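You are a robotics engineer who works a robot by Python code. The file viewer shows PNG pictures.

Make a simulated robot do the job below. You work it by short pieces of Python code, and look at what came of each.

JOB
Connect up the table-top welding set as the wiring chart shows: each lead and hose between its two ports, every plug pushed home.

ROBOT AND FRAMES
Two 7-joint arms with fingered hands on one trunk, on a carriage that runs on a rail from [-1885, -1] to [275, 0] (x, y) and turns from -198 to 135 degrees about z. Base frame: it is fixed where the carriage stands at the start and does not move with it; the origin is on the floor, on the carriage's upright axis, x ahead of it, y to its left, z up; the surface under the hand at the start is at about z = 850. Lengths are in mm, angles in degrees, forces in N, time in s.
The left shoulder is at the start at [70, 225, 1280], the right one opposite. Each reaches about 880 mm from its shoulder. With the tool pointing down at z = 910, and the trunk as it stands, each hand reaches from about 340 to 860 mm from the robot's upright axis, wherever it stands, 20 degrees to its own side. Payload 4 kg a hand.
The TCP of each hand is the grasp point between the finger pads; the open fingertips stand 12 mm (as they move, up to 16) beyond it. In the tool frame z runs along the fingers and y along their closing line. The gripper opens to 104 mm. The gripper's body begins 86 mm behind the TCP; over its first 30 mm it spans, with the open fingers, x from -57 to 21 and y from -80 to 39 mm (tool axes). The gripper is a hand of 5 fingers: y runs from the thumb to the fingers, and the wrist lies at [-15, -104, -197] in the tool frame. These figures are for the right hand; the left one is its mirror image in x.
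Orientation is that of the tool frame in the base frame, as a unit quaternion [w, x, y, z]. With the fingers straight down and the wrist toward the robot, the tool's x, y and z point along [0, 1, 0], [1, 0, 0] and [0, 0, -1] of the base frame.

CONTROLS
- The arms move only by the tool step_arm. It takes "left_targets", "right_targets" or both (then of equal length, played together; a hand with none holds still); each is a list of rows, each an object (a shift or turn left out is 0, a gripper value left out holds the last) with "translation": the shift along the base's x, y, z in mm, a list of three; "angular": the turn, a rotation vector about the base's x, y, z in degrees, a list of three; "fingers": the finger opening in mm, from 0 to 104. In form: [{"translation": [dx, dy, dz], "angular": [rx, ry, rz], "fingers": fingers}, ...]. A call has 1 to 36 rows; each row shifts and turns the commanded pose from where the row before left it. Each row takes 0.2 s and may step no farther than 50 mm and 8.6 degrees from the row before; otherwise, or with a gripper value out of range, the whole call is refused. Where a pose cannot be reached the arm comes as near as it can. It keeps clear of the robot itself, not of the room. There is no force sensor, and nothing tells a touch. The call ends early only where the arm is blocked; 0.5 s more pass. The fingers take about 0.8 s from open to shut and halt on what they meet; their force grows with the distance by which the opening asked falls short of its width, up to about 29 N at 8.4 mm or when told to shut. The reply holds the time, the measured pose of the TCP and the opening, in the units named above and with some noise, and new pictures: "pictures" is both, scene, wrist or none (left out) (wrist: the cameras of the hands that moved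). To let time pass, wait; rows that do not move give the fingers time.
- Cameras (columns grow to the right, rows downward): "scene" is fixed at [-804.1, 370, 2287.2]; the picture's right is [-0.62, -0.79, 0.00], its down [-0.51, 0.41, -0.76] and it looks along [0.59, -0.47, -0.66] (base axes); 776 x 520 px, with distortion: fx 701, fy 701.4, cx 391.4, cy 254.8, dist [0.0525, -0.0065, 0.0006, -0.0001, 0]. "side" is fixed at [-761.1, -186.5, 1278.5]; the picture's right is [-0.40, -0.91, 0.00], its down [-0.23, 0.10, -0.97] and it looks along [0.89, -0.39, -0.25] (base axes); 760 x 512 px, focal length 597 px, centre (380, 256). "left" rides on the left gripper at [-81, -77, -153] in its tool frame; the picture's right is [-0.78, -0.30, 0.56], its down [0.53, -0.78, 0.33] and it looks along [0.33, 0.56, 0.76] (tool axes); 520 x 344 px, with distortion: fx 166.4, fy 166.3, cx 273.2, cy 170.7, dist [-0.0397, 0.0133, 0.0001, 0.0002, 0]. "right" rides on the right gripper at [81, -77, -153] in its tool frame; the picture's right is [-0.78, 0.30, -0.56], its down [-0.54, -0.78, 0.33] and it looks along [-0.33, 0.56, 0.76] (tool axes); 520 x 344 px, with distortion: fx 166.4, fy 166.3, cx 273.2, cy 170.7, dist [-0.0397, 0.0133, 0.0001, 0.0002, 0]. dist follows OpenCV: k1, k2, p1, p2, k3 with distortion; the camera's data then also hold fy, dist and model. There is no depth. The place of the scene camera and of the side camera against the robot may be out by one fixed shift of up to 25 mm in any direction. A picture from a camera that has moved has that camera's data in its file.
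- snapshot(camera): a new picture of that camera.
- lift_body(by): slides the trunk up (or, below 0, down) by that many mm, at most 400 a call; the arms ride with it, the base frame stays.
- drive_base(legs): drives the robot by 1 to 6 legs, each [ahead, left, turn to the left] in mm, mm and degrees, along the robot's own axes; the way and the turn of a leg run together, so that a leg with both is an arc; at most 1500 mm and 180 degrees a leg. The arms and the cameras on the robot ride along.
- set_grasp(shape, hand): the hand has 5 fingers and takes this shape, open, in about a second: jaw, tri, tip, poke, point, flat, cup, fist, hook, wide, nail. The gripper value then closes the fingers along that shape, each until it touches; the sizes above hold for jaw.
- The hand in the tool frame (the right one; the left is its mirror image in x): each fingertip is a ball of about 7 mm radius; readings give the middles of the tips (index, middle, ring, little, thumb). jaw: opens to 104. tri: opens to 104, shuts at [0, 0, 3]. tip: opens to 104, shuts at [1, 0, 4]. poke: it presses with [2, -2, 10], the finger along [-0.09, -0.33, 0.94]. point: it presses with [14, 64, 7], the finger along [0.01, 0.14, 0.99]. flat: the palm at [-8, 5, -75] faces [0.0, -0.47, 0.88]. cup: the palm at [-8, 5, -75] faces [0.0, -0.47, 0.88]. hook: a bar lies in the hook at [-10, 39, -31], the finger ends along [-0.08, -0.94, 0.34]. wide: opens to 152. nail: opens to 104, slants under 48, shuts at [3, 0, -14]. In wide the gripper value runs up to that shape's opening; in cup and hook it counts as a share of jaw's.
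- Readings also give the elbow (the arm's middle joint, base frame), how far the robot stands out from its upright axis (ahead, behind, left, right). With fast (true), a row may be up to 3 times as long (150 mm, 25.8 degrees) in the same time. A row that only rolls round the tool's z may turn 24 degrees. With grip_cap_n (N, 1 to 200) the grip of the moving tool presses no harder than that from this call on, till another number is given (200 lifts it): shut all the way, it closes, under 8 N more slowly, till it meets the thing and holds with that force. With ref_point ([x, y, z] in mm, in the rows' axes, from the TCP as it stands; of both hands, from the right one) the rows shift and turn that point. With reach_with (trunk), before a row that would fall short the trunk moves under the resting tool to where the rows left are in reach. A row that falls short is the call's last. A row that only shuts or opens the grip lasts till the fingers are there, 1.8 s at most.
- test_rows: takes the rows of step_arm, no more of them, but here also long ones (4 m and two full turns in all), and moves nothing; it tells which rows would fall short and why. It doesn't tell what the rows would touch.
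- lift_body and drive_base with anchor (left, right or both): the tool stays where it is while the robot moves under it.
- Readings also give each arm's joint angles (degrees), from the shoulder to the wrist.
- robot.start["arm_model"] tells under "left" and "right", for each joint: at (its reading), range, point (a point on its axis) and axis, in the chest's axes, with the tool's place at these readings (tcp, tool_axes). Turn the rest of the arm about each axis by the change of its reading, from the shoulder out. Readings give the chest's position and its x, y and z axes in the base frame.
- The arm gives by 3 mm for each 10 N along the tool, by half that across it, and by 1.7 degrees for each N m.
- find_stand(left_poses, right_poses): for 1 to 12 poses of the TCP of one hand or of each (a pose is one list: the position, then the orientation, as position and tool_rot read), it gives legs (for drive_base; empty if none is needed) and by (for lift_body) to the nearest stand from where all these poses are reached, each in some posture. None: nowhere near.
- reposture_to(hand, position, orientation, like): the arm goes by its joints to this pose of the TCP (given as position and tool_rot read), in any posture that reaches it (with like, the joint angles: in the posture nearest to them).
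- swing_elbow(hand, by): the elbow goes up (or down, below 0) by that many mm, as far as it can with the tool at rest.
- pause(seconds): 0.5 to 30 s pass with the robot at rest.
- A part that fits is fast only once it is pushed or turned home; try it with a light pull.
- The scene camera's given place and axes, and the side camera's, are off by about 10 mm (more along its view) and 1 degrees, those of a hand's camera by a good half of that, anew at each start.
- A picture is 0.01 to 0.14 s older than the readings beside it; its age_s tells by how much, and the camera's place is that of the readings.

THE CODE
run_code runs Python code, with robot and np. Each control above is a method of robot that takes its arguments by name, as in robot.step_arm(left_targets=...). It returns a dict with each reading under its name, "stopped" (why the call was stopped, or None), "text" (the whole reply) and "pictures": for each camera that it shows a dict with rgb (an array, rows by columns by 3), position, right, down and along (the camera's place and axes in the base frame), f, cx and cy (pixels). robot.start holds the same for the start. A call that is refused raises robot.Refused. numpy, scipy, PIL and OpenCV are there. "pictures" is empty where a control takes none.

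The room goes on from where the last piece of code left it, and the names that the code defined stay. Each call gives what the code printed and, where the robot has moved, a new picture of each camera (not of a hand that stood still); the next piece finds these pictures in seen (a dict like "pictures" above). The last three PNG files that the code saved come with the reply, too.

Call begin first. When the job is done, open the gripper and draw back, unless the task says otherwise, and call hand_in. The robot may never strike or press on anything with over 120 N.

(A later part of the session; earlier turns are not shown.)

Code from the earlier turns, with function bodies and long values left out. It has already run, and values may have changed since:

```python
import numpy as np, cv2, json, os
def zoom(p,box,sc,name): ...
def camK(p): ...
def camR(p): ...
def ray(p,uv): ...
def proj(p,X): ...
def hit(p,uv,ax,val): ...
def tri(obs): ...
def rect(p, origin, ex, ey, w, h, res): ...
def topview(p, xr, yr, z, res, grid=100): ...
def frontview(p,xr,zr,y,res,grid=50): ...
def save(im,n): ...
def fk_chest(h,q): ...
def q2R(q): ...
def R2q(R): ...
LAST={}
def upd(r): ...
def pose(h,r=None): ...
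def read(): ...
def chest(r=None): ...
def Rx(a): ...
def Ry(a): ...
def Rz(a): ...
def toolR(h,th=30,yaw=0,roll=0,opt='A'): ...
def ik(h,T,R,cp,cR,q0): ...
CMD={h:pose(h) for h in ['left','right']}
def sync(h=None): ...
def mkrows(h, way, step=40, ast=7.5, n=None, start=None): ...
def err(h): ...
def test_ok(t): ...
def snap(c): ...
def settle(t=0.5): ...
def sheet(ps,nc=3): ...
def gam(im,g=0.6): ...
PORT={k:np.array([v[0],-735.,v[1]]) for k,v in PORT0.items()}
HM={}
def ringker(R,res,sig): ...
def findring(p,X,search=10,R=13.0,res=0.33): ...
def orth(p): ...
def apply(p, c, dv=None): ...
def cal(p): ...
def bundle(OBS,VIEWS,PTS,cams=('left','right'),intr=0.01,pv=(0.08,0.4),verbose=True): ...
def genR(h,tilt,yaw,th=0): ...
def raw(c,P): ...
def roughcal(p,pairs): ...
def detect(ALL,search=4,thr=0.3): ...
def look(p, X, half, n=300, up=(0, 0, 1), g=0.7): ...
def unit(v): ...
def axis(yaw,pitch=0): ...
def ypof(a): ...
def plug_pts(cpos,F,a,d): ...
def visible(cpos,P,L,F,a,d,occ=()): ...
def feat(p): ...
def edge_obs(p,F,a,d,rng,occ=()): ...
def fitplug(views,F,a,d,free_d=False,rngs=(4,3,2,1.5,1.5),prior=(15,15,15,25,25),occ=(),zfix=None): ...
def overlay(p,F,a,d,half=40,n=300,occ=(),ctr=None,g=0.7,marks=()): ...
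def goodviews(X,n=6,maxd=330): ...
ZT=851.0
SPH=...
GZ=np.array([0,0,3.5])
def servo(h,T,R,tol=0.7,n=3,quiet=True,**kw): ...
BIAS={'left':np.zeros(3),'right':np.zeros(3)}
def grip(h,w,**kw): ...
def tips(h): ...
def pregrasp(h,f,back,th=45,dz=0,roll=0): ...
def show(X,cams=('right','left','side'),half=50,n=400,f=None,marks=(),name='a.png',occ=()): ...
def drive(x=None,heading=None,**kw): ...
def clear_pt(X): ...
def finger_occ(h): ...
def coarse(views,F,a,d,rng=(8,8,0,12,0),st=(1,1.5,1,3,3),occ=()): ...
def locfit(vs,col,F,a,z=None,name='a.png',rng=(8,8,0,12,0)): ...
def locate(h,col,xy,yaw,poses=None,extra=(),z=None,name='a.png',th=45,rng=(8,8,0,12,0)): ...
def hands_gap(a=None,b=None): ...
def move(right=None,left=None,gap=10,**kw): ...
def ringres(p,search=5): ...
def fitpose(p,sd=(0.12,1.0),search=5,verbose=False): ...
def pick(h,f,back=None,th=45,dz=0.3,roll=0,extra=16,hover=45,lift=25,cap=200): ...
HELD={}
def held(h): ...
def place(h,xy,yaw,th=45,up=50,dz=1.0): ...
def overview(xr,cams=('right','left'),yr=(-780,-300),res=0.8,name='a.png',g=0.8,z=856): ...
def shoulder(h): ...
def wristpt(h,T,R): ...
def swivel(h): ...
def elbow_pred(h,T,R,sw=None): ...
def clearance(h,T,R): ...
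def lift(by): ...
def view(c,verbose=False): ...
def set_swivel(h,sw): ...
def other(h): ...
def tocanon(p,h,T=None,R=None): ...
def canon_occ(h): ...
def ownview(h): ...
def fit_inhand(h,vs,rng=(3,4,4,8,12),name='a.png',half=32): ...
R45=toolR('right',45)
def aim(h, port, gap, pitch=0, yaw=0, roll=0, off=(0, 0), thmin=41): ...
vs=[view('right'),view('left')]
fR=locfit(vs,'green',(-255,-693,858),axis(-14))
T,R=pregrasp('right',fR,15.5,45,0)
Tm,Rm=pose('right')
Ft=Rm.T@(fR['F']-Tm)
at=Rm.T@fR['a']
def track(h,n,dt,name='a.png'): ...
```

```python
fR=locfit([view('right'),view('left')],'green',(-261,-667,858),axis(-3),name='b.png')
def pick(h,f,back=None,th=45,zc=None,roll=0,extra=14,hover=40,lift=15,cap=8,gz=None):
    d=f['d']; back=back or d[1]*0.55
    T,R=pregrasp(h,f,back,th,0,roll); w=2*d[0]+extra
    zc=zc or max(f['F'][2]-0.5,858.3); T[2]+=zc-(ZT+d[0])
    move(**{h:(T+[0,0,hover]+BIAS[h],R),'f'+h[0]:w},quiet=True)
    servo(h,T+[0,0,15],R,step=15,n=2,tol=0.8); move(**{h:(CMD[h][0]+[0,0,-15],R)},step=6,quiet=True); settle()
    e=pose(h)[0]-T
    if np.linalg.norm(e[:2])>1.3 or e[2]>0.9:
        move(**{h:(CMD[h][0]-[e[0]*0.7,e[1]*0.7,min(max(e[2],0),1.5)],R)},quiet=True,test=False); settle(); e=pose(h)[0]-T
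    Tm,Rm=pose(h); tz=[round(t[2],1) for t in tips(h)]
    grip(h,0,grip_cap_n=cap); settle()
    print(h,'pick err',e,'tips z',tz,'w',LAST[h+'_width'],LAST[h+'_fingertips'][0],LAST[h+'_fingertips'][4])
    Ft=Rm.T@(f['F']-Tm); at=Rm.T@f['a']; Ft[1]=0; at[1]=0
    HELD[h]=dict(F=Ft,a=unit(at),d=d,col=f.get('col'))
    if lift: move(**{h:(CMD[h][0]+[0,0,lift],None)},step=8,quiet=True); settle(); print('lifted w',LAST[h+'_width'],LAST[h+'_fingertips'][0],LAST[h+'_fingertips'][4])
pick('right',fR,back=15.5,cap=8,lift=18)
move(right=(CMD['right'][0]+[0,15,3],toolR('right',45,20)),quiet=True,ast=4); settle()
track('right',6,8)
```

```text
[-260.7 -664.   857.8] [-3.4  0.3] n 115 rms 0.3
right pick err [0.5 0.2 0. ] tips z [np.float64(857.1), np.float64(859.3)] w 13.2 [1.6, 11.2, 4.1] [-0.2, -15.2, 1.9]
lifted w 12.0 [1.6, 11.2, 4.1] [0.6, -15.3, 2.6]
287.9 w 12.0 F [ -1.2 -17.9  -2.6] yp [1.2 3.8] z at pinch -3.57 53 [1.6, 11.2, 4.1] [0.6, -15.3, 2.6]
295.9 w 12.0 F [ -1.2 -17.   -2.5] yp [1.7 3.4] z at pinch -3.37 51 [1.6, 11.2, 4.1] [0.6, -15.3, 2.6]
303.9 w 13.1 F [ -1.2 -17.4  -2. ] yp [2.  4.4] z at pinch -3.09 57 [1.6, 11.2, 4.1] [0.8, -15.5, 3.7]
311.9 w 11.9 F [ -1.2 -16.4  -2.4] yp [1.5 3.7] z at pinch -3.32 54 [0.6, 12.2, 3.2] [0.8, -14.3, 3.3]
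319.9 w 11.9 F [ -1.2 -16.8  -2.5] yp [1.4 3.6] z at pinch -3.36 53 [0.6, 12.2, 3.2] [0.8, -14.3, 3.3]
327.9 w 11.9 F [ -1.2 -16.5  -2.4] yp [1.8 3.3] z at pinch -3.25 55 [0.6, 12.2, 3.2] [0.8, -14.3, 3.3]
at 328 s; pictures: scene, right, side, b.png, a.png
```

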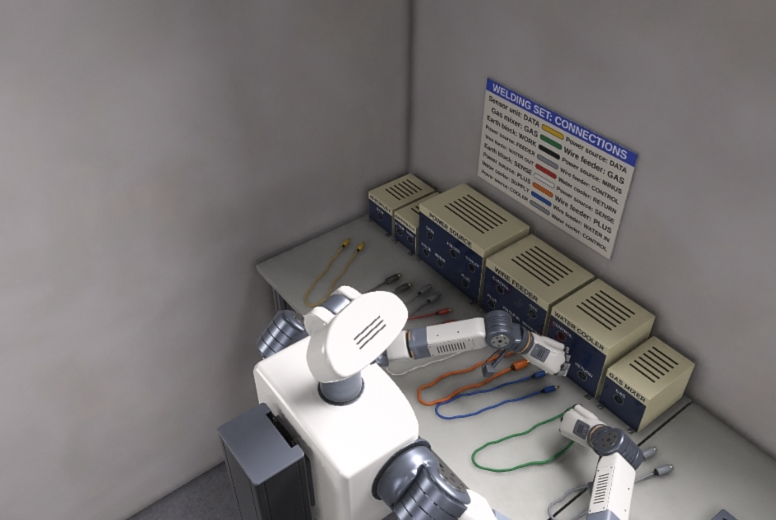

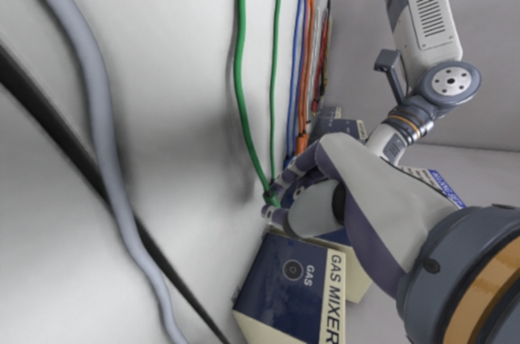

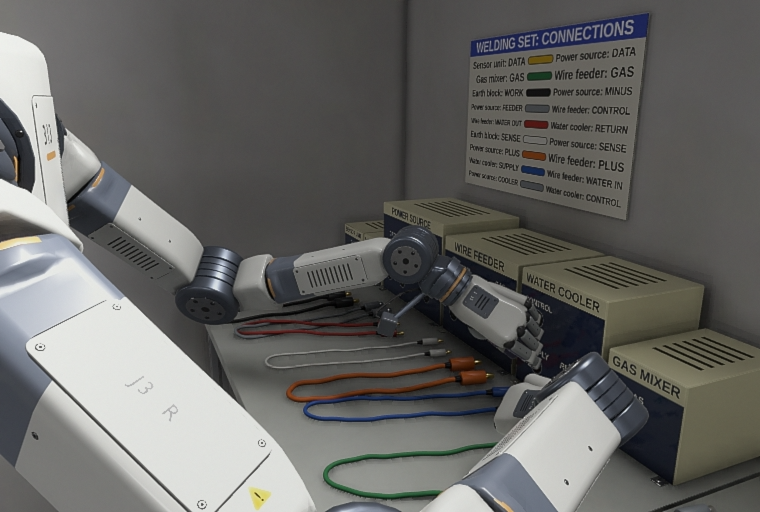

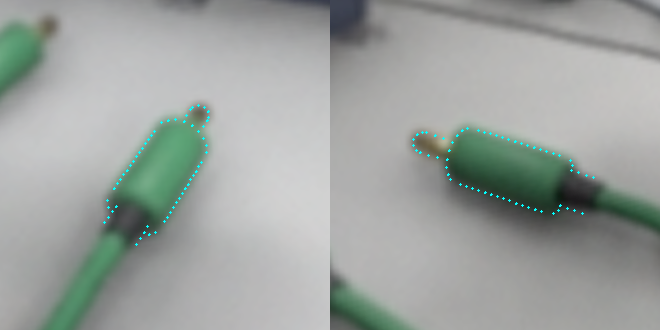

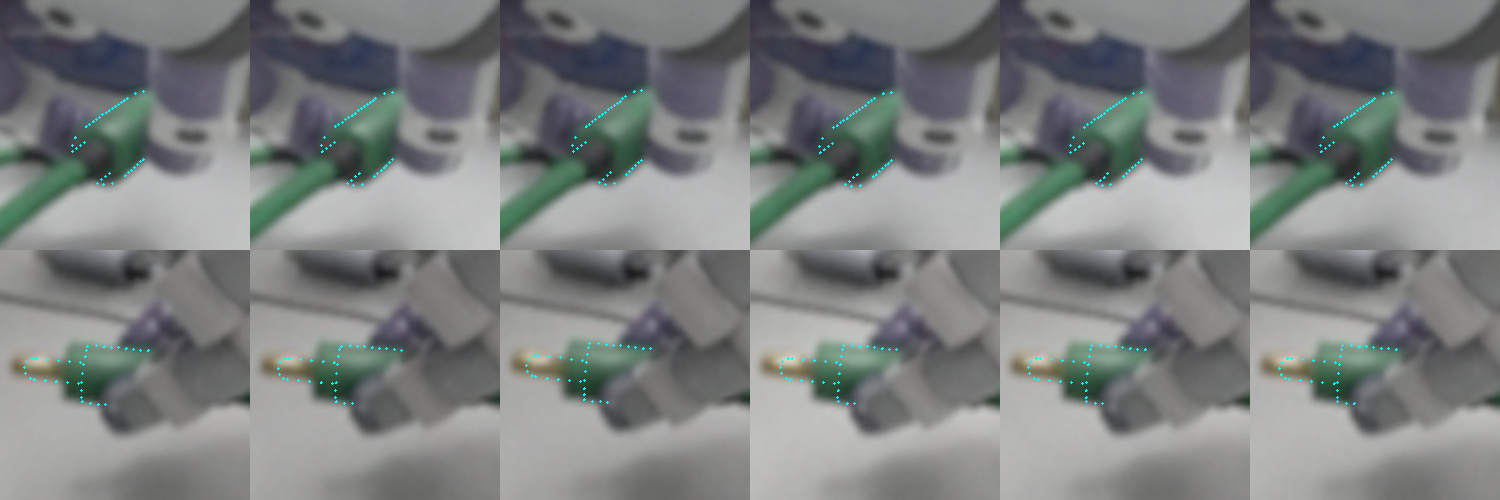

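```python
def present(h,x,poses=None,oz=950):
    sg=1 if h=='right' else -1; o=other(h); vs=[]
    for (dx,y,z,th,yw,rl),(odx,oy,odz,oth,oyw) in poses or [((0,-630,965,45,25,0),(150,-700,0,45,8)),((0,-630,985,45,20,-35),(150,-700,-10,45,8))]:
        move(**{h:((x+sg*dx,y,z),toolR(h,th,sg*yw,sg*rl)),o:((x+sg*odx,oy,oz+odz),toolR(o,oth,sg*oyw))},quiet=True,step=30,ast=6); settle()
        if LAST[h+'_width']<3: raise RuntimeError('plug lost')
        vs.append(tocanon(cal(snap(o)),h))
        if len(vs)==1: vs.append(ownview(h))
    return vs
IV=present('right',-265)
HELD['right']['F']=R45.T@np.array([-1.5,-19,-2.5])
f=fit_inhand('right',IV); print(LAST['right_fingertips'])
```

```text
right in hand F [ -0.1 -19.2   1.5] tip [  2.3 -33.5   5.1] yp [ 9.5 13.8] n 91 rms 0.49 sd [0.3 0.2 0.1 0.8 0.5]
[[0.6, 12.2, 3.2], [-8.1, -3.0, -53.9], [-25.5, -6.0, -62.1], [-36.2, -7.3, -67.6], [-0.1, -13.8, 2.6]]
at 332 s; pictures: scene, right, left, side, a.png
```

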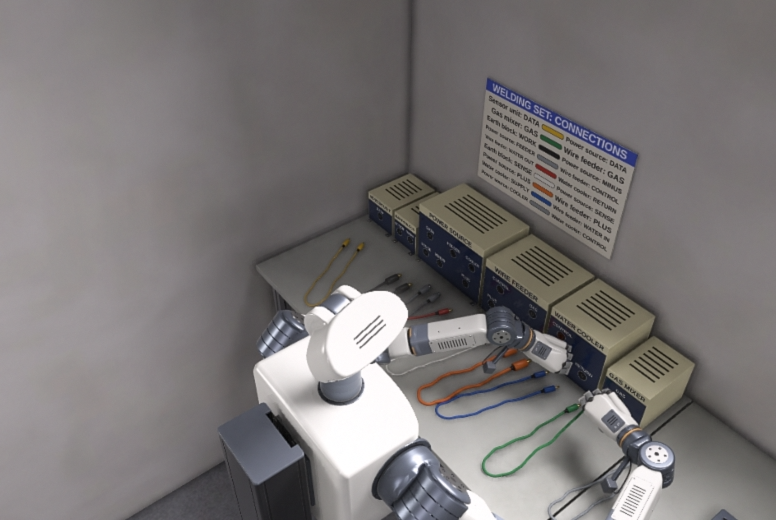

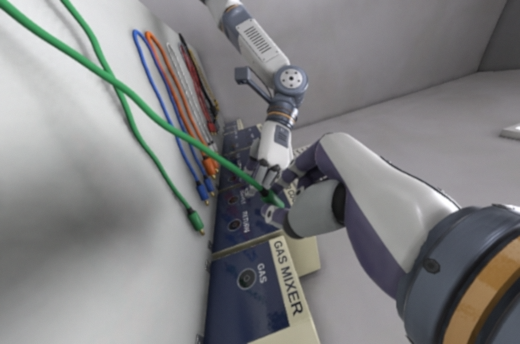

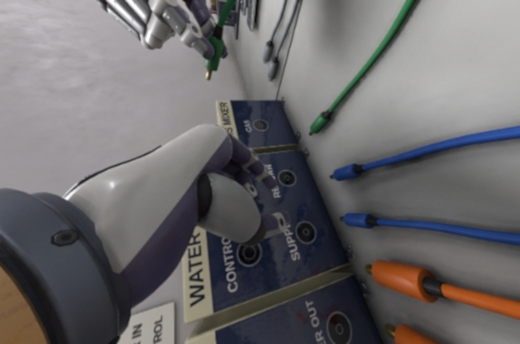

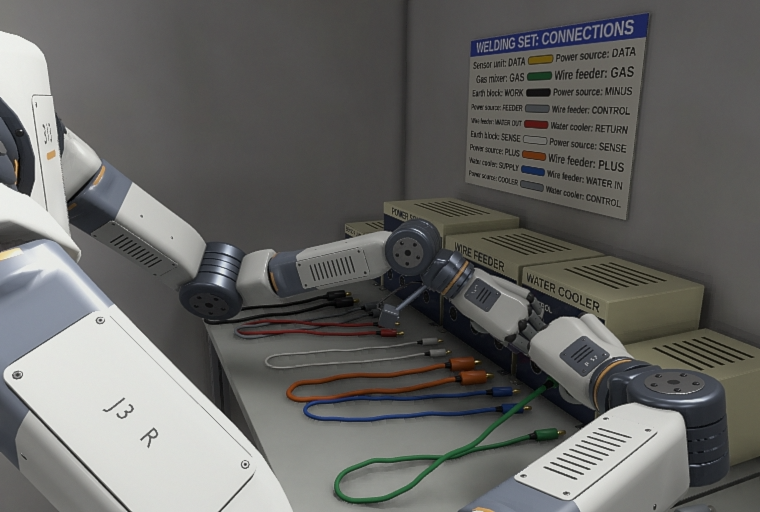

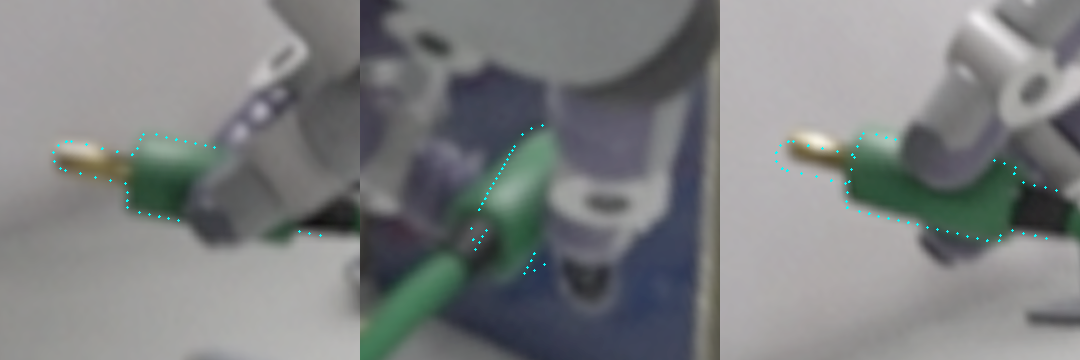

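```python
move(right=((-265,-660,900),toolR('right',45,0)),left=((-100,-690,950),toolR('left',45,0)),quiet=True)
g=place('right',(-265,-665),0,dz=2.5,up=40)
fR=locfit([view('right'),view('left')],'green',(*g['F'][:2],858),axis(0),name='b.png',rng=(12,10,0,15,0))
```

```text
[-267.4 -681.   858.7] [-4.2 -0.1] n 114 rms 0.31
at 340 s; pictures: scene, right, left, side, b.png
```

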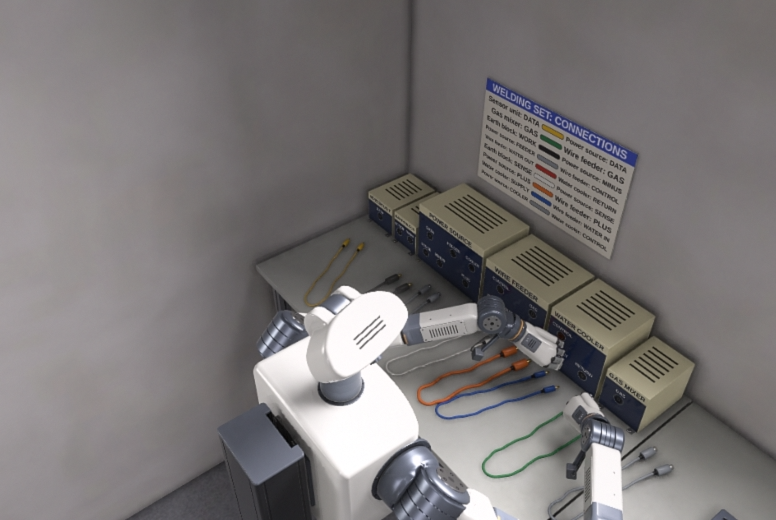

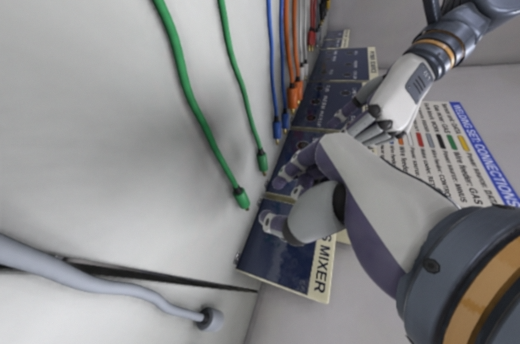

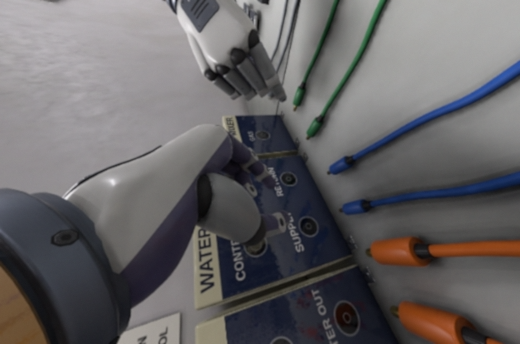

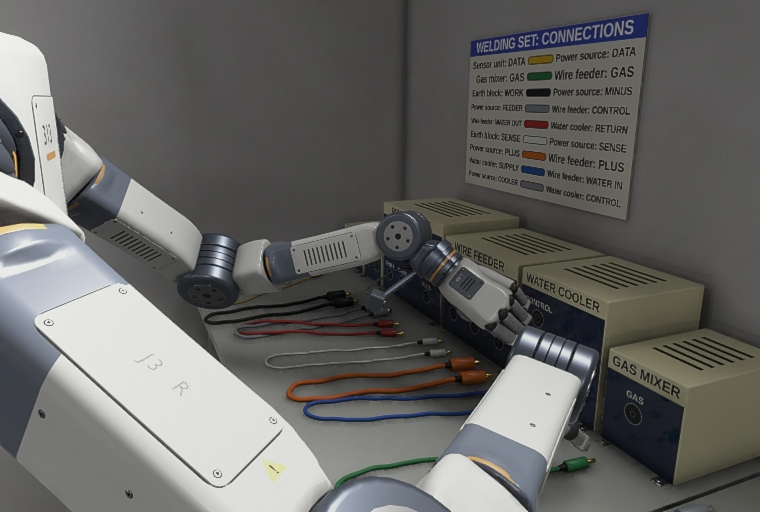

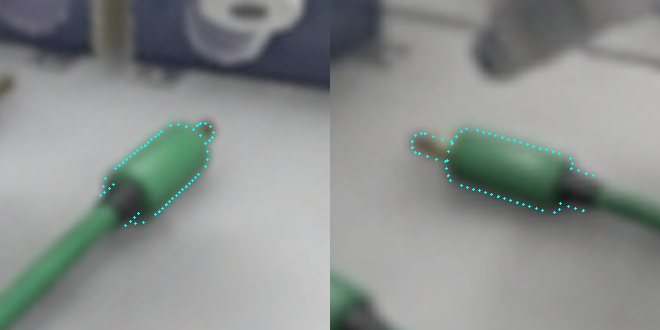

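```python
CAMT={}
for h in('left','right'):
    p=cal(snap(h)); T,R=pose(h); CAMT[h]=(R.T@(p['position']-T),camR(p)@R,{k:p[k] for k in('f','fy','cx','cy','dist','cam')})
def simcam(h,T,R):
    c,M,k=CAMT[h]; q=dict(k); q['position']=np.array(T)+R@c; q['right'],q['down'],q['along']=M@R.T; return q
HD={h:cv2.distanceTransform((1-HM[h]).astype(np.uint8),cv2.DIST_L2,3) for h in HM}
SC=np.array([c for c,r in SPH.values()]+[(0,0,3)],float); SR=np.array([r for c,r in SPH.values()]+[22.])
def spheres(h,T,R): return T+(SC*[1 if h=='right' else -1,1,1])@R.T
def watch_search(port,mode,holding,n=60000,seed=0):
    rs=np.random.RandomState(seed); P=np.array([0,-750.4,port]); X=P+[0,6,0]
    Th=X+[0,33,2.5]; Rh=toolR('right',43); SH=spheres('right',Th,Rh)
    occ=[(Th+Rh@(np.array([0,12,3.5])+np.array([0,0.55,-0.83])*t),r) for t,r in((0,8.5),(10,9.5),(22,11.5),(34,12))]+[(c,r) for c,r in zip(SH[:-1],SR[:-1])]
    OC=np.array([c for c,r in occ]);OR=np.array([r for c,r in occ])
    def ev(v):
        T=P+v[:3]; R=toolR('left',*v[3:]); S=spheres('left',T,R)
        if holding and (T+R@R45l.T@np.array([0,-36,0]))[1]<-738: return None
        if (S[:,2]-SR).min()<ZT+28: return None
        if np.hypot(np.maximum(S[:,1]+750.4,0),np.maximum(S[:,2]-1070,0)).__sub__(SR).min()<14: return None
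        if (np.linalg.norm(S[:,None]-SH[None],axis=2)-SR[:,None]-SR[None]).min()<22: return None
        q=simcam('left',T,R); U=proj(q,np.array([X,P,X+[1,0,0],X+[0,1,0],X+[0,0,1],X+[0,30,0]]))
        if not np.isfinite(U).all() or U.min()<22 or U[:,0].max()>498 or U[:,1].max()>322: return None
        if min(HD['left'][int(u[1]),int(u[0])] for u in U)<14: return None
        Y=X+[0,17,0]; d=unit(q['position']-Y); w=OC-Y; t=np.maximum(w@d,0)
        if (np.linalg.norm(w-t[:,None]*d,axis=1)-OR).min()<0.5: return None
        J=(U[2:5]-U[0]).T; I=J.T@J/0.25**2+np.diag([1/(1.5 if mode=='z' else 50)**2,1/1.0**2,1/(50 if mode=='z' else 0.5)**2]); C=np.sqrt(np.diag(np.linalg.inv(I)))
        return C[2 if mode=='z' else 0]
    lo=np.array([40,20,-20,0,-50,-25.]);hi=np.array([260,160,150,60,30,25.])
    if holding: lo[3:]=[25,-35,-15]; hi[3:]=[60,25,15]
    best=(9,None)
    for i in range(n//10):
        v=lo+(hi-lo)*rs.rand(6) if best[1] is None or i<n//20 else np.clip(best[1]+(hi-lo)*0.04*rs.randn(6),lo,hi)
        e=ev(v)
        if e and e<best[0]: best=(e,v)
    if best[1] is None: print(mode,'none'); return None
    v=best[1]; q=simcam('left',P+v[:3],toolR('left',*v[3:])); print(port,mode,holding,round(best[0],2),v,'cam',q['position']-P,proj(q,X)); return v
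R45l=toolR('left',45)
WP={(m,hd):watch_search(896,m,hd) for m in'zx' for hd in(False,True)}
```

```text
896 z False 0.43 [ 72.6 123.6  39.8  60.   30.   25. ] cam [ 55.4 297.7  15.5] [309.9 152.9]
896 z True 0.47 [ 57.8 134.6  27.1  60.   25.   15. ] cam [ 58.6 310.8  15.7] [291.1 166.2]
896 x False 0.3 [ 40.   38.6 150.   60.   30.   25. ] cam [ 22.8 212.7 125.7] [410.9 172.9]
896 x True 0.34 [ 40.   43.  150.   60.   24.8  15. ] cam [ 41.4 219.2 138.6] [391. 159.]
at 340 s; pictures: none, as the robot has not moved
```

```python
def watch_search(port,mode,holding,n=80000,seed=0,gap=6):
    rs=np.random.RandomState(seed); P=np.array([0,-750.4,port]); X=P+[0,gap,0]
    Th=X+[0,35,2.5]; Rh=toolR('right',43); SH=spheres('right',Th,Rh)
    occ=[(Th+Rh@(np.array([0,13,3.5])+np.array([0,0.55,-0.83])*t),r) for t,r in((0,8.5),(10,9.5),(22,11.5),(34,12))]+[(c,r) for c,r in zip(SH[:-1],SR[:-1])]+[(X+[0,s_,0],7.5) for s_ in(19,26,33,40)]
    OC=np.array([c for c,r in occ]);OR=np.array([r for c,r in occ])
    def ev(v):
        T=P+v[:3]; R=toolR('left',*v[3:]); S=spheres('left',T,R)
        if holding and (T+R@R45l.T@np.array([0,-38,0]))[1]<-738: return None
        if (S[:,2]-SR).min()<ZT+28: return None
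        if np.hypot(np.maximum(S[:,1]+750.4,0),np.maximum(S[:,2]-1070,0)).__sub__(SR).min()<14: return None
        if (np.linalg.norm(S[:,None]-SH[None],axis=2)-SR[:,None]-SR[None]).min()<22: return None
        q=simcam('left',T,R); U=proj(q,np.array([X,P,X+[1,0,0],X+[0,1,0],X+[0,0,1],X+[0,30,0]]))
        if not np.isfinite(U).all() or U.min()<22 or U[:,0].max()>498 or U[:,1].max()>322: return None
        if min(HD['left'][int(u[1]),int(u[0])] for u in U)<10: return None
        Y=X+[0,7,0]; d=unit(q['position']-Y); w=OC-Y; t=np.maximum(w@d,0)
        if (np.linalg.norm(w-t[:,None]*d,axis=1)-OR).min()<1.0: return None
        J=(U[2:5]-U[0]).T; I=J.T@J/0.25**2+np.diag([1/(1.5 if mode=='z' else 50)**2,1/1.0**2,1/(50 if mode=='z' else 0.5)**2]); C=np.sqrt(np.diag(np.linalg.inv(I)))
        return C[2 if mode=='z' else 0]
    lo=np.array([40,20,-20,0,-50,-25.]);hi=np.array([260,160,150,60,30,25.])
    if holding: lo[3:]=[25,-35,-15]; hi[3:]=[60,25,15]
    best=(9,None)
    for i in range(n//10):
        v=lo+(hi-lo)*rs.rand(6) if best[1] is None or i<n//20 else np.clip(best[1]+(hi-lo)*0.04*rs.randn(6),lo,hi)
        e=ev(v)
        if e and e<best[0]: best=(e,v)
    if best[1] is None: print(mode,'none'); return None
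    v=best[1]; q=simcam('left',P+v[:3],toolR('left',*v[3:])); print(port,mode,holding,round(best[0],2),v,'cam',q['position']-P,proj(q,X)); return v
WP={(m,hd):watch_search(896,m,hd) for m in'zx' for hd in(False,True)}
```

```text
896 z False 0.4 [105.4  40.   38.5  58.6  -5.6  25. ] cam [194.3 191.2  17.7] [309.2 154.6]
896 z True 0.41 [ 92.   47.3  25.9  60.  -23.2  15. ] cam [224.  164.2  14.5] [292.4 178.7]
896 x False 0.41 [ 74.7  38.4 150.   57.1  30.  -19.4] cam [ 52.4 208.8 190.7] [321.8 103.6]
896 x True 0.5 [ 40.   89.1 150.   29.1  25.    9. ] cam [ 64.5 246.6 226.3] [325.8 190. ]
at 340 s; pictures: none, as the robot has not moved
```

```python
def watchpose(h,port,v):
    sg=1 if h=='right' else -1; o=other(h)
    return PORT[port]+[sg*v[0],v[1],v[2]],toolR(o,v[3],sg*v[4],sg*v[5])
WZ=[112,44,40,55,-8,18]; WX=[80,42,152,55,27,-15]
pick('right',fR,back=18,th=48,cap=14,lift=20)
g=HELD['right']; M=R45.T@Rx(-4)@R45; g['F']=GZ+M@(g['F']-GZ); g['a']=M@g['a']; print(R45@g['F'],ypof(R45@g['a']))
T,R=aim('right','GM_GAS',7)
move(right=(T+[0,20,0],R),left=watchpose('right','GM_GAS',WZ),quiet=True,step=25)
servo('right',T,R,step=15,n=1,quiet=False)
v1=view('left',True); v0=view('right',True)
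move(left=[(CMD['left'][0]+[15,10,70],None),watchpose('right','GM_GAS',WX)],quiet=True); settle()
v2=view('left',True); print(LAST['right_width'],LAST['right_fingertips'])
f=held('right'); P=PORT['GM_GAS']
save(np.hstack([overlay(p,f['F'],f['a'],f['d'],35,480,ctr=P+[0,20,0],marks=[P],occ=finger_occ('right')) for p in (v0,v1,v2)]),'a.png')
```

```text
right pick err [0.7 0.8 0.8] tips z [np.float64(859.7), np.float64(859.4)] w 9.8 [-0.3, 13.4, 3.6] [-0.3, -10.7, 2.7]
lifted w 10.5 [-0.3, 13.4, 3.6] [-0.3, -10.7, 2.7]
[  0.  -21.4  -2.6] (np.float64(0.0), np.float64(0.8244338323499264))
right servo err [ 1.3  0.8 -1. ] bias [-1.  -1.1  2.1]
left 3 dpos [-2.4  1.  -0.6] drot [0.03, -0.07, -0.09] rms 0.4 [[2.8, 1.1], [3.2, 1.4], [2.8, 0.6]]
right 1 dpos [-0.1  0.  -0.3] drot [0.01, 0.02, -0.0] rms 0.08 [[0.1, 0.5]]
left 6 dpos [-0.4 -0.3 -1. ] drot [0.03, 0.04, -0.08] rms 0.16 [[1.9, 0.7], [1.5, 0.8], [1.5, 0.9], [1.0, 0.8], [0.9, 0.8], [1.1, 1.0]]
9.7 [[0.1, 14.3, 4.4], [-7.6, -2.0, -59.3], [-25.3, -4.9, -65.0], [-36.7, -5.3, -71.5], [-1.1, -11.5, 2.5]]
at 355 s; pictures: scene, right, left, side, a.png
```

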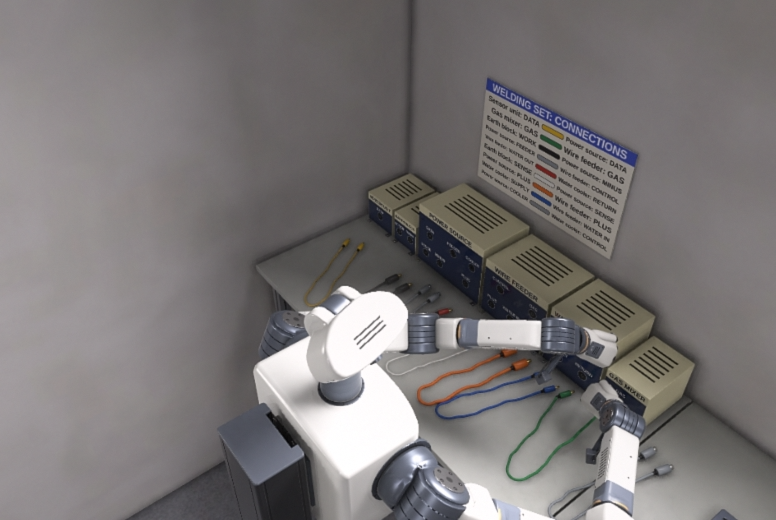

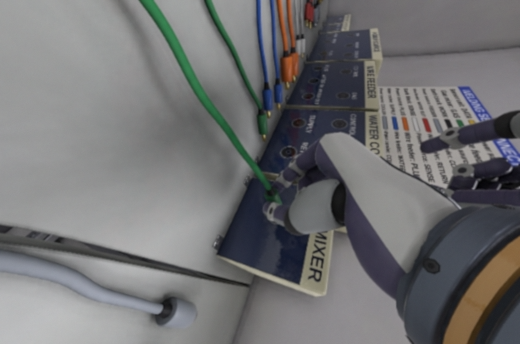

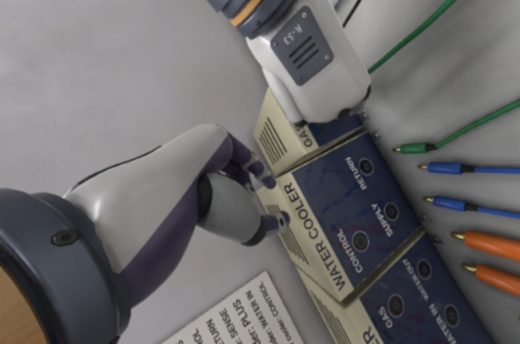

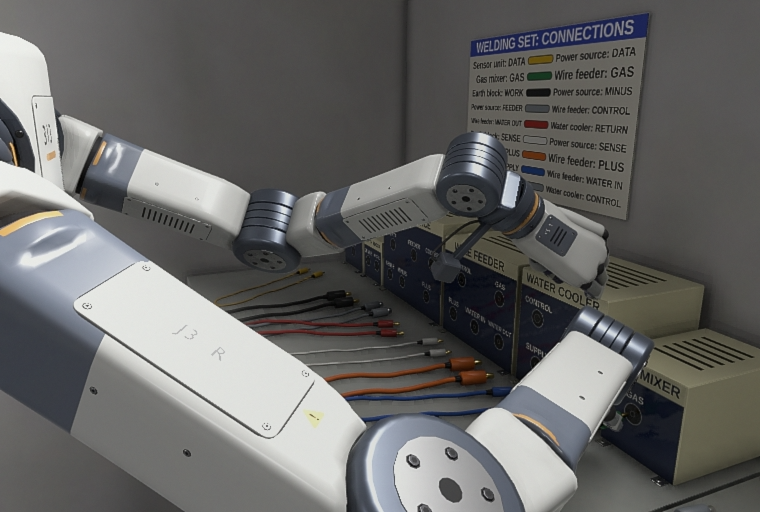

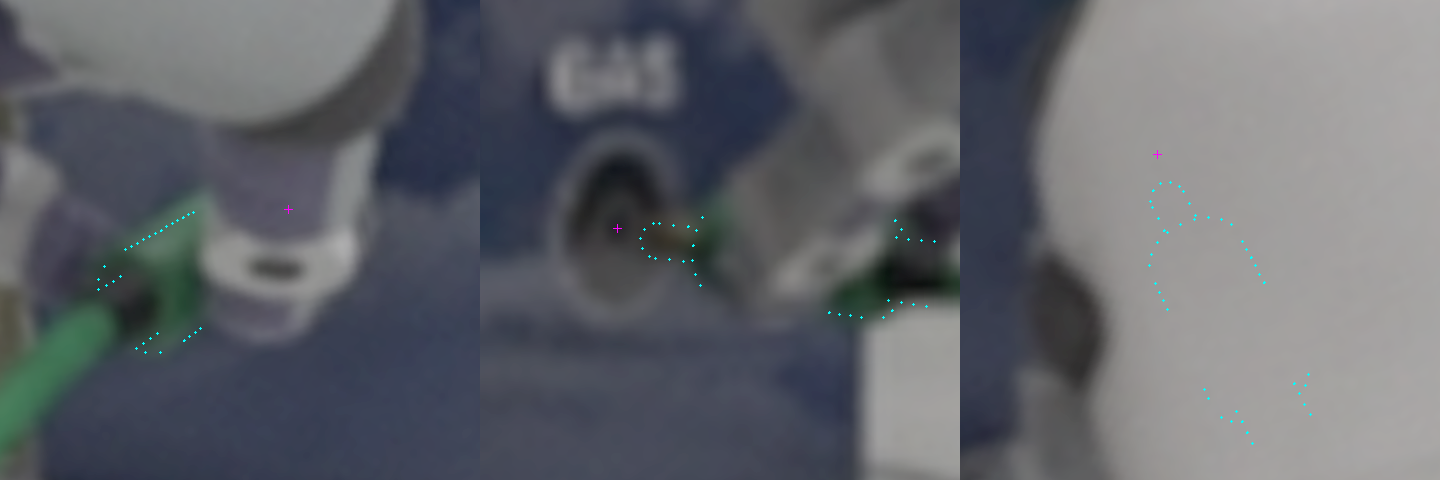

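```python
SPH.update({'mcp1':((10,30,-92),16),'mcp2':((-10,34,-90),16),'mcp3':((-29,34,-90),16),'back':((-15,5,-122),32),'prox':((8,42,-66),12)})
SC=np.array([c for c,r in SPH.values()]+[(0,0,3)],float); SR=np.array([r for c,r in SPH.values()]+[22.])
move(left=[(watchpose('right','GM_GAS',WZ)[0]+[15,10,70],watchpose('right','GM_GAS',WZ)[1]),watchpose('right','GM_GAS',WZ)],quiet=True)
HELD['right']['F'][1]+=1.3
move(right=(CMD['right'][0]+[-2.2,0,0.8],None),quiet=True,test=False); settle()
vo=view('left',True); dvo=fitpose(cal(snap('left')))[1]
def shot(h,P,dv,half=32,n=300):
    p=apply(cal(snap(other(h))),np.zeros(9),dv); f=held(h)
    return overlay(p,f['F'],f['a'],f['d'],half,n,ctr=P+[0,16,0],marks=[P],occ=finger_occ(h),g=0.55),overlay(cal(snap(h)),f['F'],f['a'],f['d'],half,n,ctr=P+[0,16,0],marks=[P],occ=finger_occ(h),g=0.55)
def state(h,P):
    f=held(h); print('tip-port',f['F']+f['a']*f['d'][3]-P,'err',err(h)[0],np.round(err(h)[1],1),'w',LAST[h+'_width'],LAST[h+'_fingertips'][0],LAST[h+'_fingertips'][4])
ims=[shot('right',P,dvo)]; state('right',P)
for st in (5,3,3,3):
    move(right=(CMD['right'][0]+[0,-st,0],None),quiet=True,test=False); settle(); state('right',P); ims.append(shot('right',P,dvo))
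save(np.vstack([np.hstack([i[0] for i in ims]),np.hstack([i[1] for i in ims])]),'a.png')
```

```text
left 3 dpos [-0.8 -0.4  0.2] drot [-0.02, -0.06, -0.03] rms 0.28 [[0.9, -0.4], [0.6, -0.2], [1.0, -0.2]]
tip-port [-0.4  6.5 -0.1] err [ 0.2 -0.2 -2.2] [-0.2  0.4  0.1] w 9.2 [1.1, 14.0, 3.7] [0.1, -11.1, 3.3]
tip-port [-0.7  2.   0.2] err [-0.1  0.3 -1.9] [-0.2  0.4  0.1] w 9.2 [1.1, 14.0, 3.7] [0.1, -11.1, 3.3]
tip-port [-1.2  0.2  0.9] err [-0.6  1.5 -1.2] [-0.2  0.4  0.1] w 9.2 [1.1, 14.0, 3.7] [0.1, -11.1, 3.3]
tip-port [-1.5 -3.4  0.2] err [-0.9  0.9 -1.8] [-0.1  0.1  0.1] w 9.6 [1.8, 14.6, 4.0] [1.3, -9.9, 3.2]
tip-port [ 0.7 -2.6  2.2] err [1.2 4.7 0.3] [-0.   0.3  0.2] w 9.6 [1.8, 14.6, 4.0] [1.9, -9.4, 3.4]
at 363 s; pictures: scene, right, left, side, a.png
```

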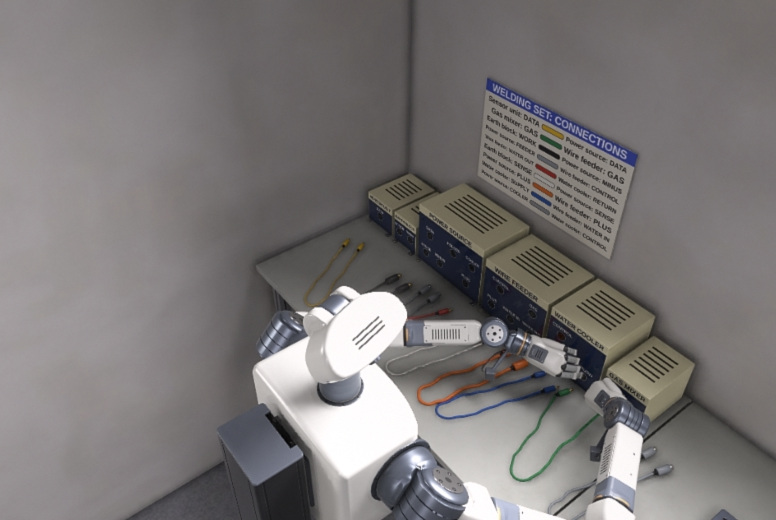

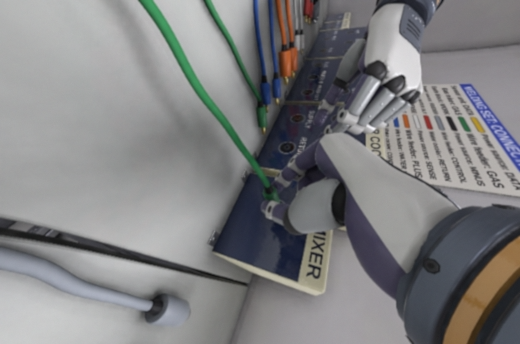

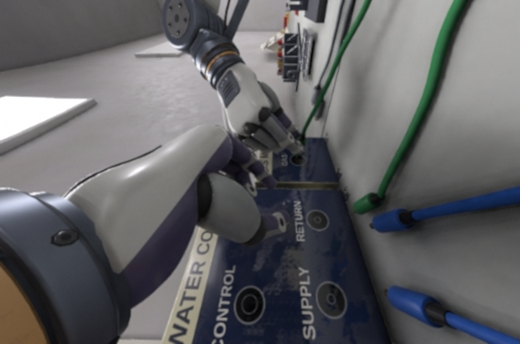

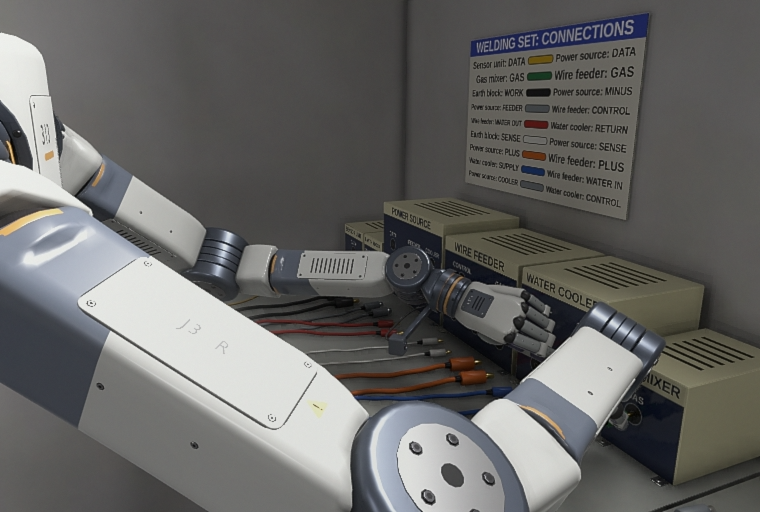

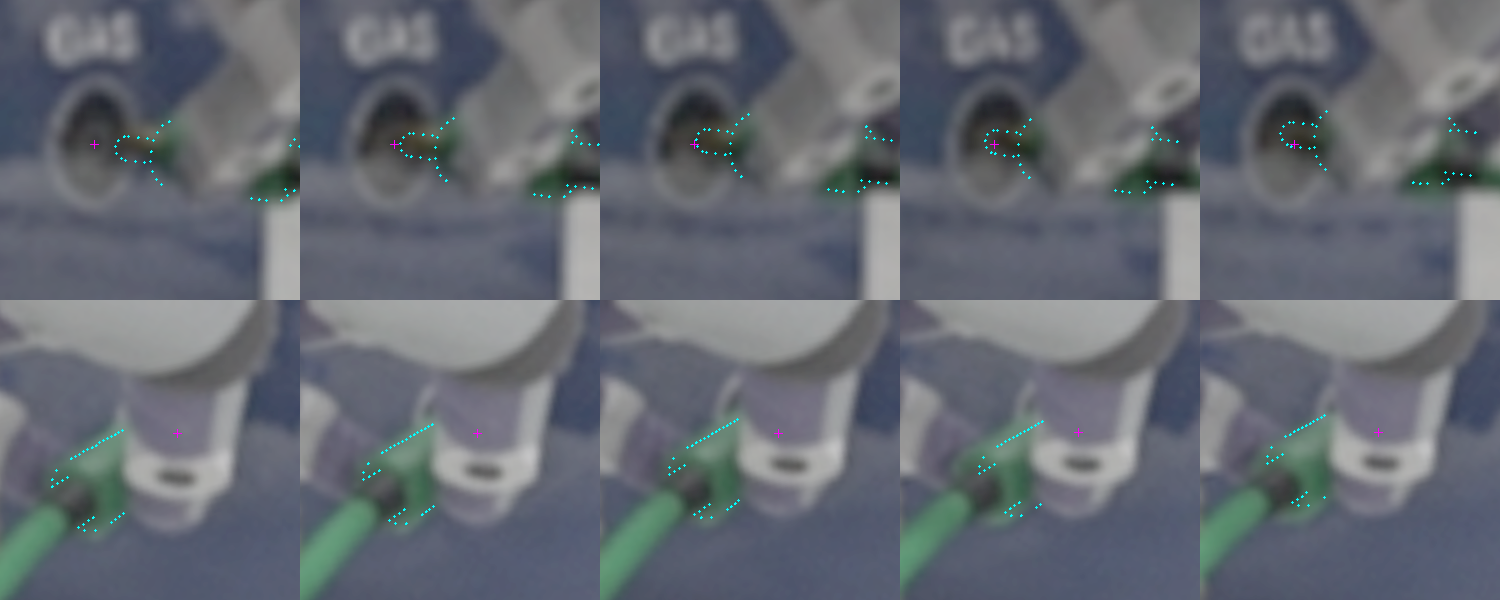

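```python
def zoomset(ps,P,half=22,n=480,g=0.55,f=None):
    out=[]
    for p in ps:
        im,to,_=look(p,P+[0,8,0],half,n,g=g); i,j=to(P); cv2.drawMarker(im,(int(round(i)),int(round(j))),(255,0,255),cv2.MARKER_CROSS,9,1); out.append(im)
    return np.hstack(out)
def avg(c,n=4):
    ps=[snap(c) for i in range(n)]; p=dict(ps[0]); p['rgb']=np.mean([q['rgb'] for q in ps],0).round().astype(np.uint8); return cal(p)
a=zoomset([apply(avg('left'),np.zeros(9),dvo),avg('side'),avg('scene')],P)
move(right=(CMD['right'][0]+[0,9,0],None),quiet=True,test=False); settle(); state('right',P)
b=zoomset([apply(avg('left'),np.zeros(9),dvo),avg('side'),avg('scene')],P)
save(np.vstack([a,b]),'a.png')
x=snap('left')['rgb'].astype(float)-snap('left')['rgb']; print(x.std())
```

```text
tip-port [0.1 2.5 1.1] err [ 0.7  0.8 -1. ] [-0.3  0.3  0.1] w 10.8 [0.2, 14.5, 4.3] [-1.2, -11.7, 2.1]
1.2687816892855002
at 364 s; pictures: scene, right, side, a.png
```

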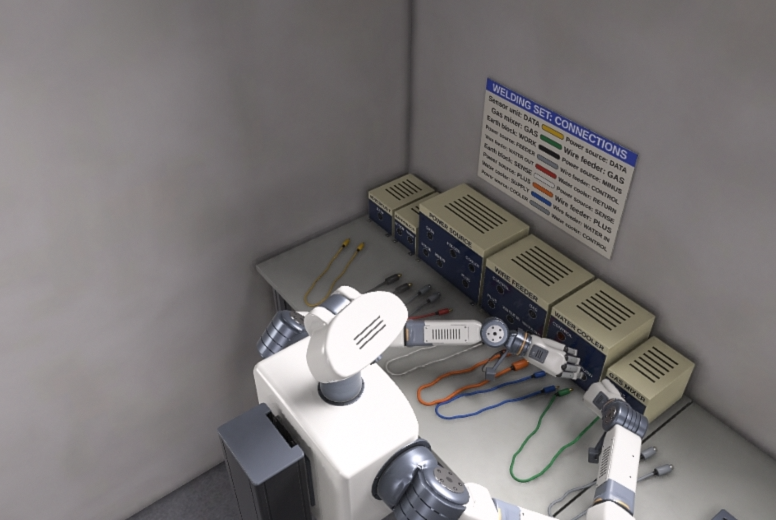

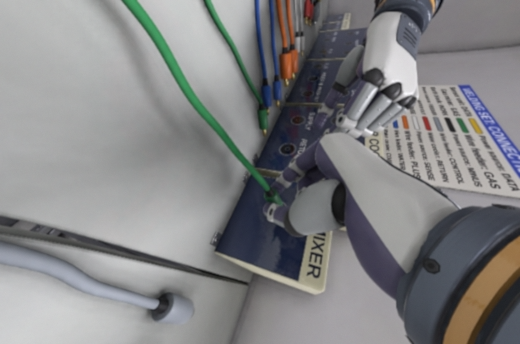

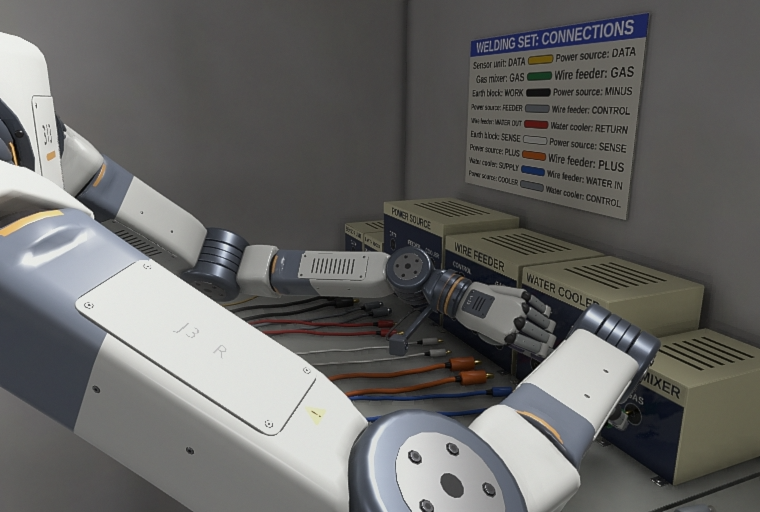

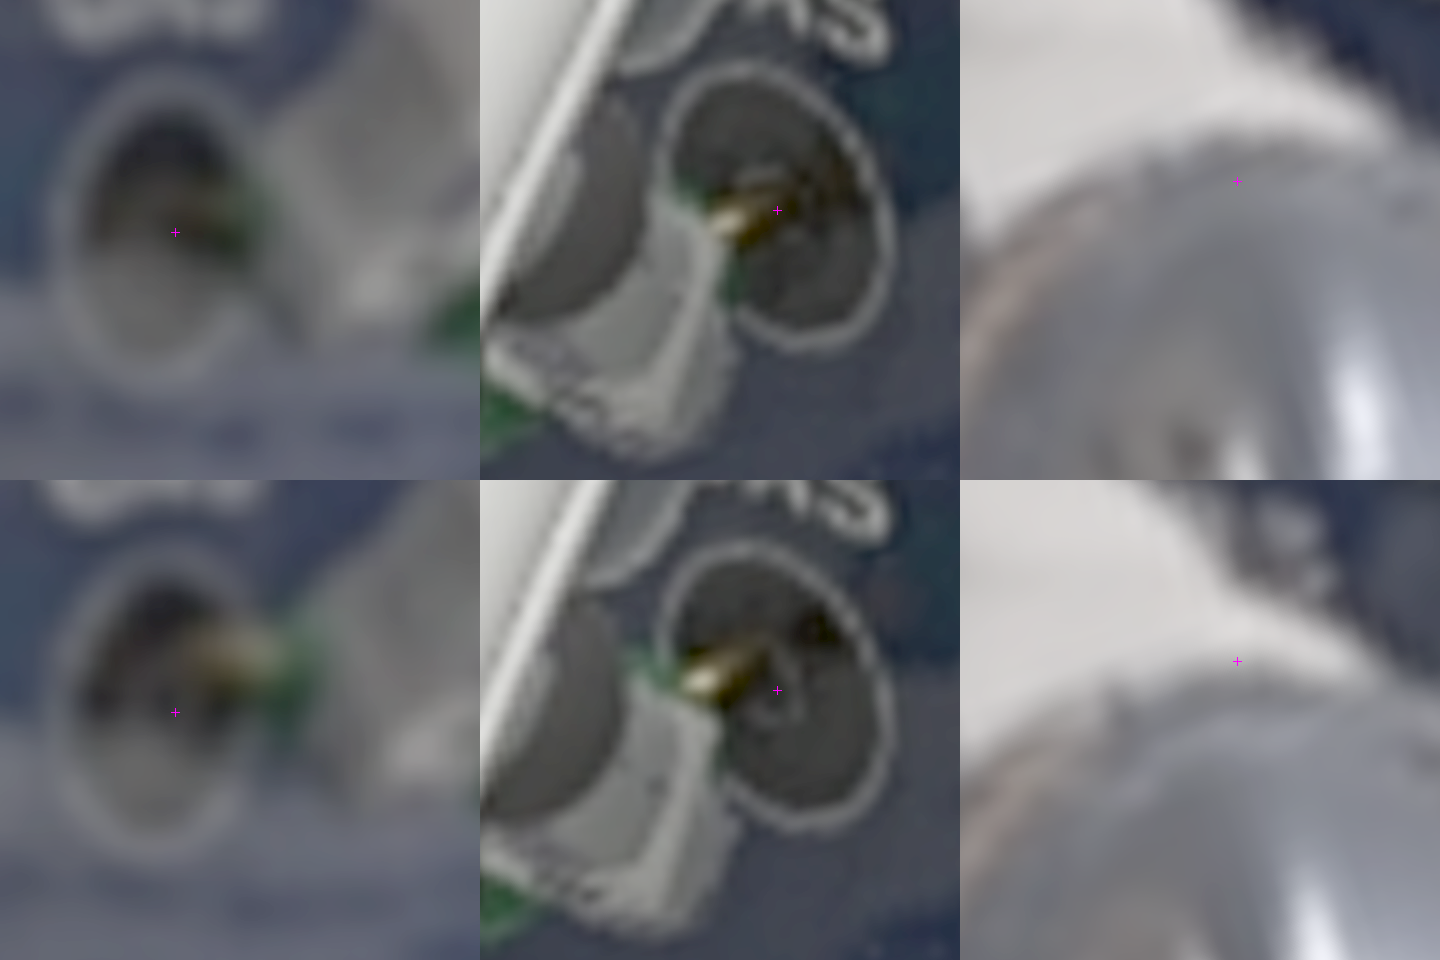

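```python
move(right=(CMD['right'][0]+[0,5,0],None),quiet=True,test=False); settle()
def vavg(c,n=3,verbose=True):
    p=avg(c,n)
    return fitpose(p,verbose=verbose)[0] if c in('left','right') else p
v1=vavg('left'); v0=vavg('right'); v3=vavg('side')
WB=[108,78,28,45,50,0]
Tb,Rb=watchpose('right','GM_GAS',WB); print(clearance('left',Tb,Rb)[:3],hands_gap(None,(Tb,Rb)))
move(left=[(CMD['left'][0]+[10,35,5],toolR('left',48,5)),(Tb,Rb)]); settle()
v2=vavg('left'); print(v2['position']-P,LAST['right_width'])
f=held('right')
save(np.hstack([overlay(p,f['F'],f['a'],f['d'],30,380,ctr=P+[0,22,0],marks=[P],occ=finger_occ('right'),g=0.6) for p in (v0,v1,v2,v3)]),'a.png')
```

```text
left 3 dpos [-1.7  0.5 -0.4] drot [0.02, -0.05, -0.07] rms 0.26 [[2.0, 0.6], [2.2, 0.8], [2.0, 0.3]]
right 1 dpos [ 0.1 -0.2  0.9] drot [-0.05, -0.06, -0.01] rms 0.25 [[0.3, -1.6]]
[(np.float64(43.8), 'lilk', 'box'), (np.float64(44.1), 'ringk', 'box'), (np.float64(49.4), 'midk', 'box')] (np.float64(-21.8), 'mcp2', 'mcp1')
Traceback (most recent call last):
  File "code58", line 9, in <module>
    move(left=[(CMD['left'][0]+[10,35,5],toolR('left',48,5)),(Tb,Rb)]); settle()
    ~~~~^^^^^^^^^^^^^^^^^^^^^^^^^^^^^^^^^^^^^^^^^^^^^^^^^^^^^^^^^^^^^^
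  File "code31", line 50, in move
    if g[0]<min(gap,g0-0.01): raise RuntimeError(f'hands too near {g}')
                              ^^^^^^^^^^^^^^^^^^^^^^^^^^^^^^^^^^^^^^^^^
RuntimeError: hands too near (np.float64(9.3), 'mcp2', 'prox')
at 365 s; pictures: scene, right, side
```

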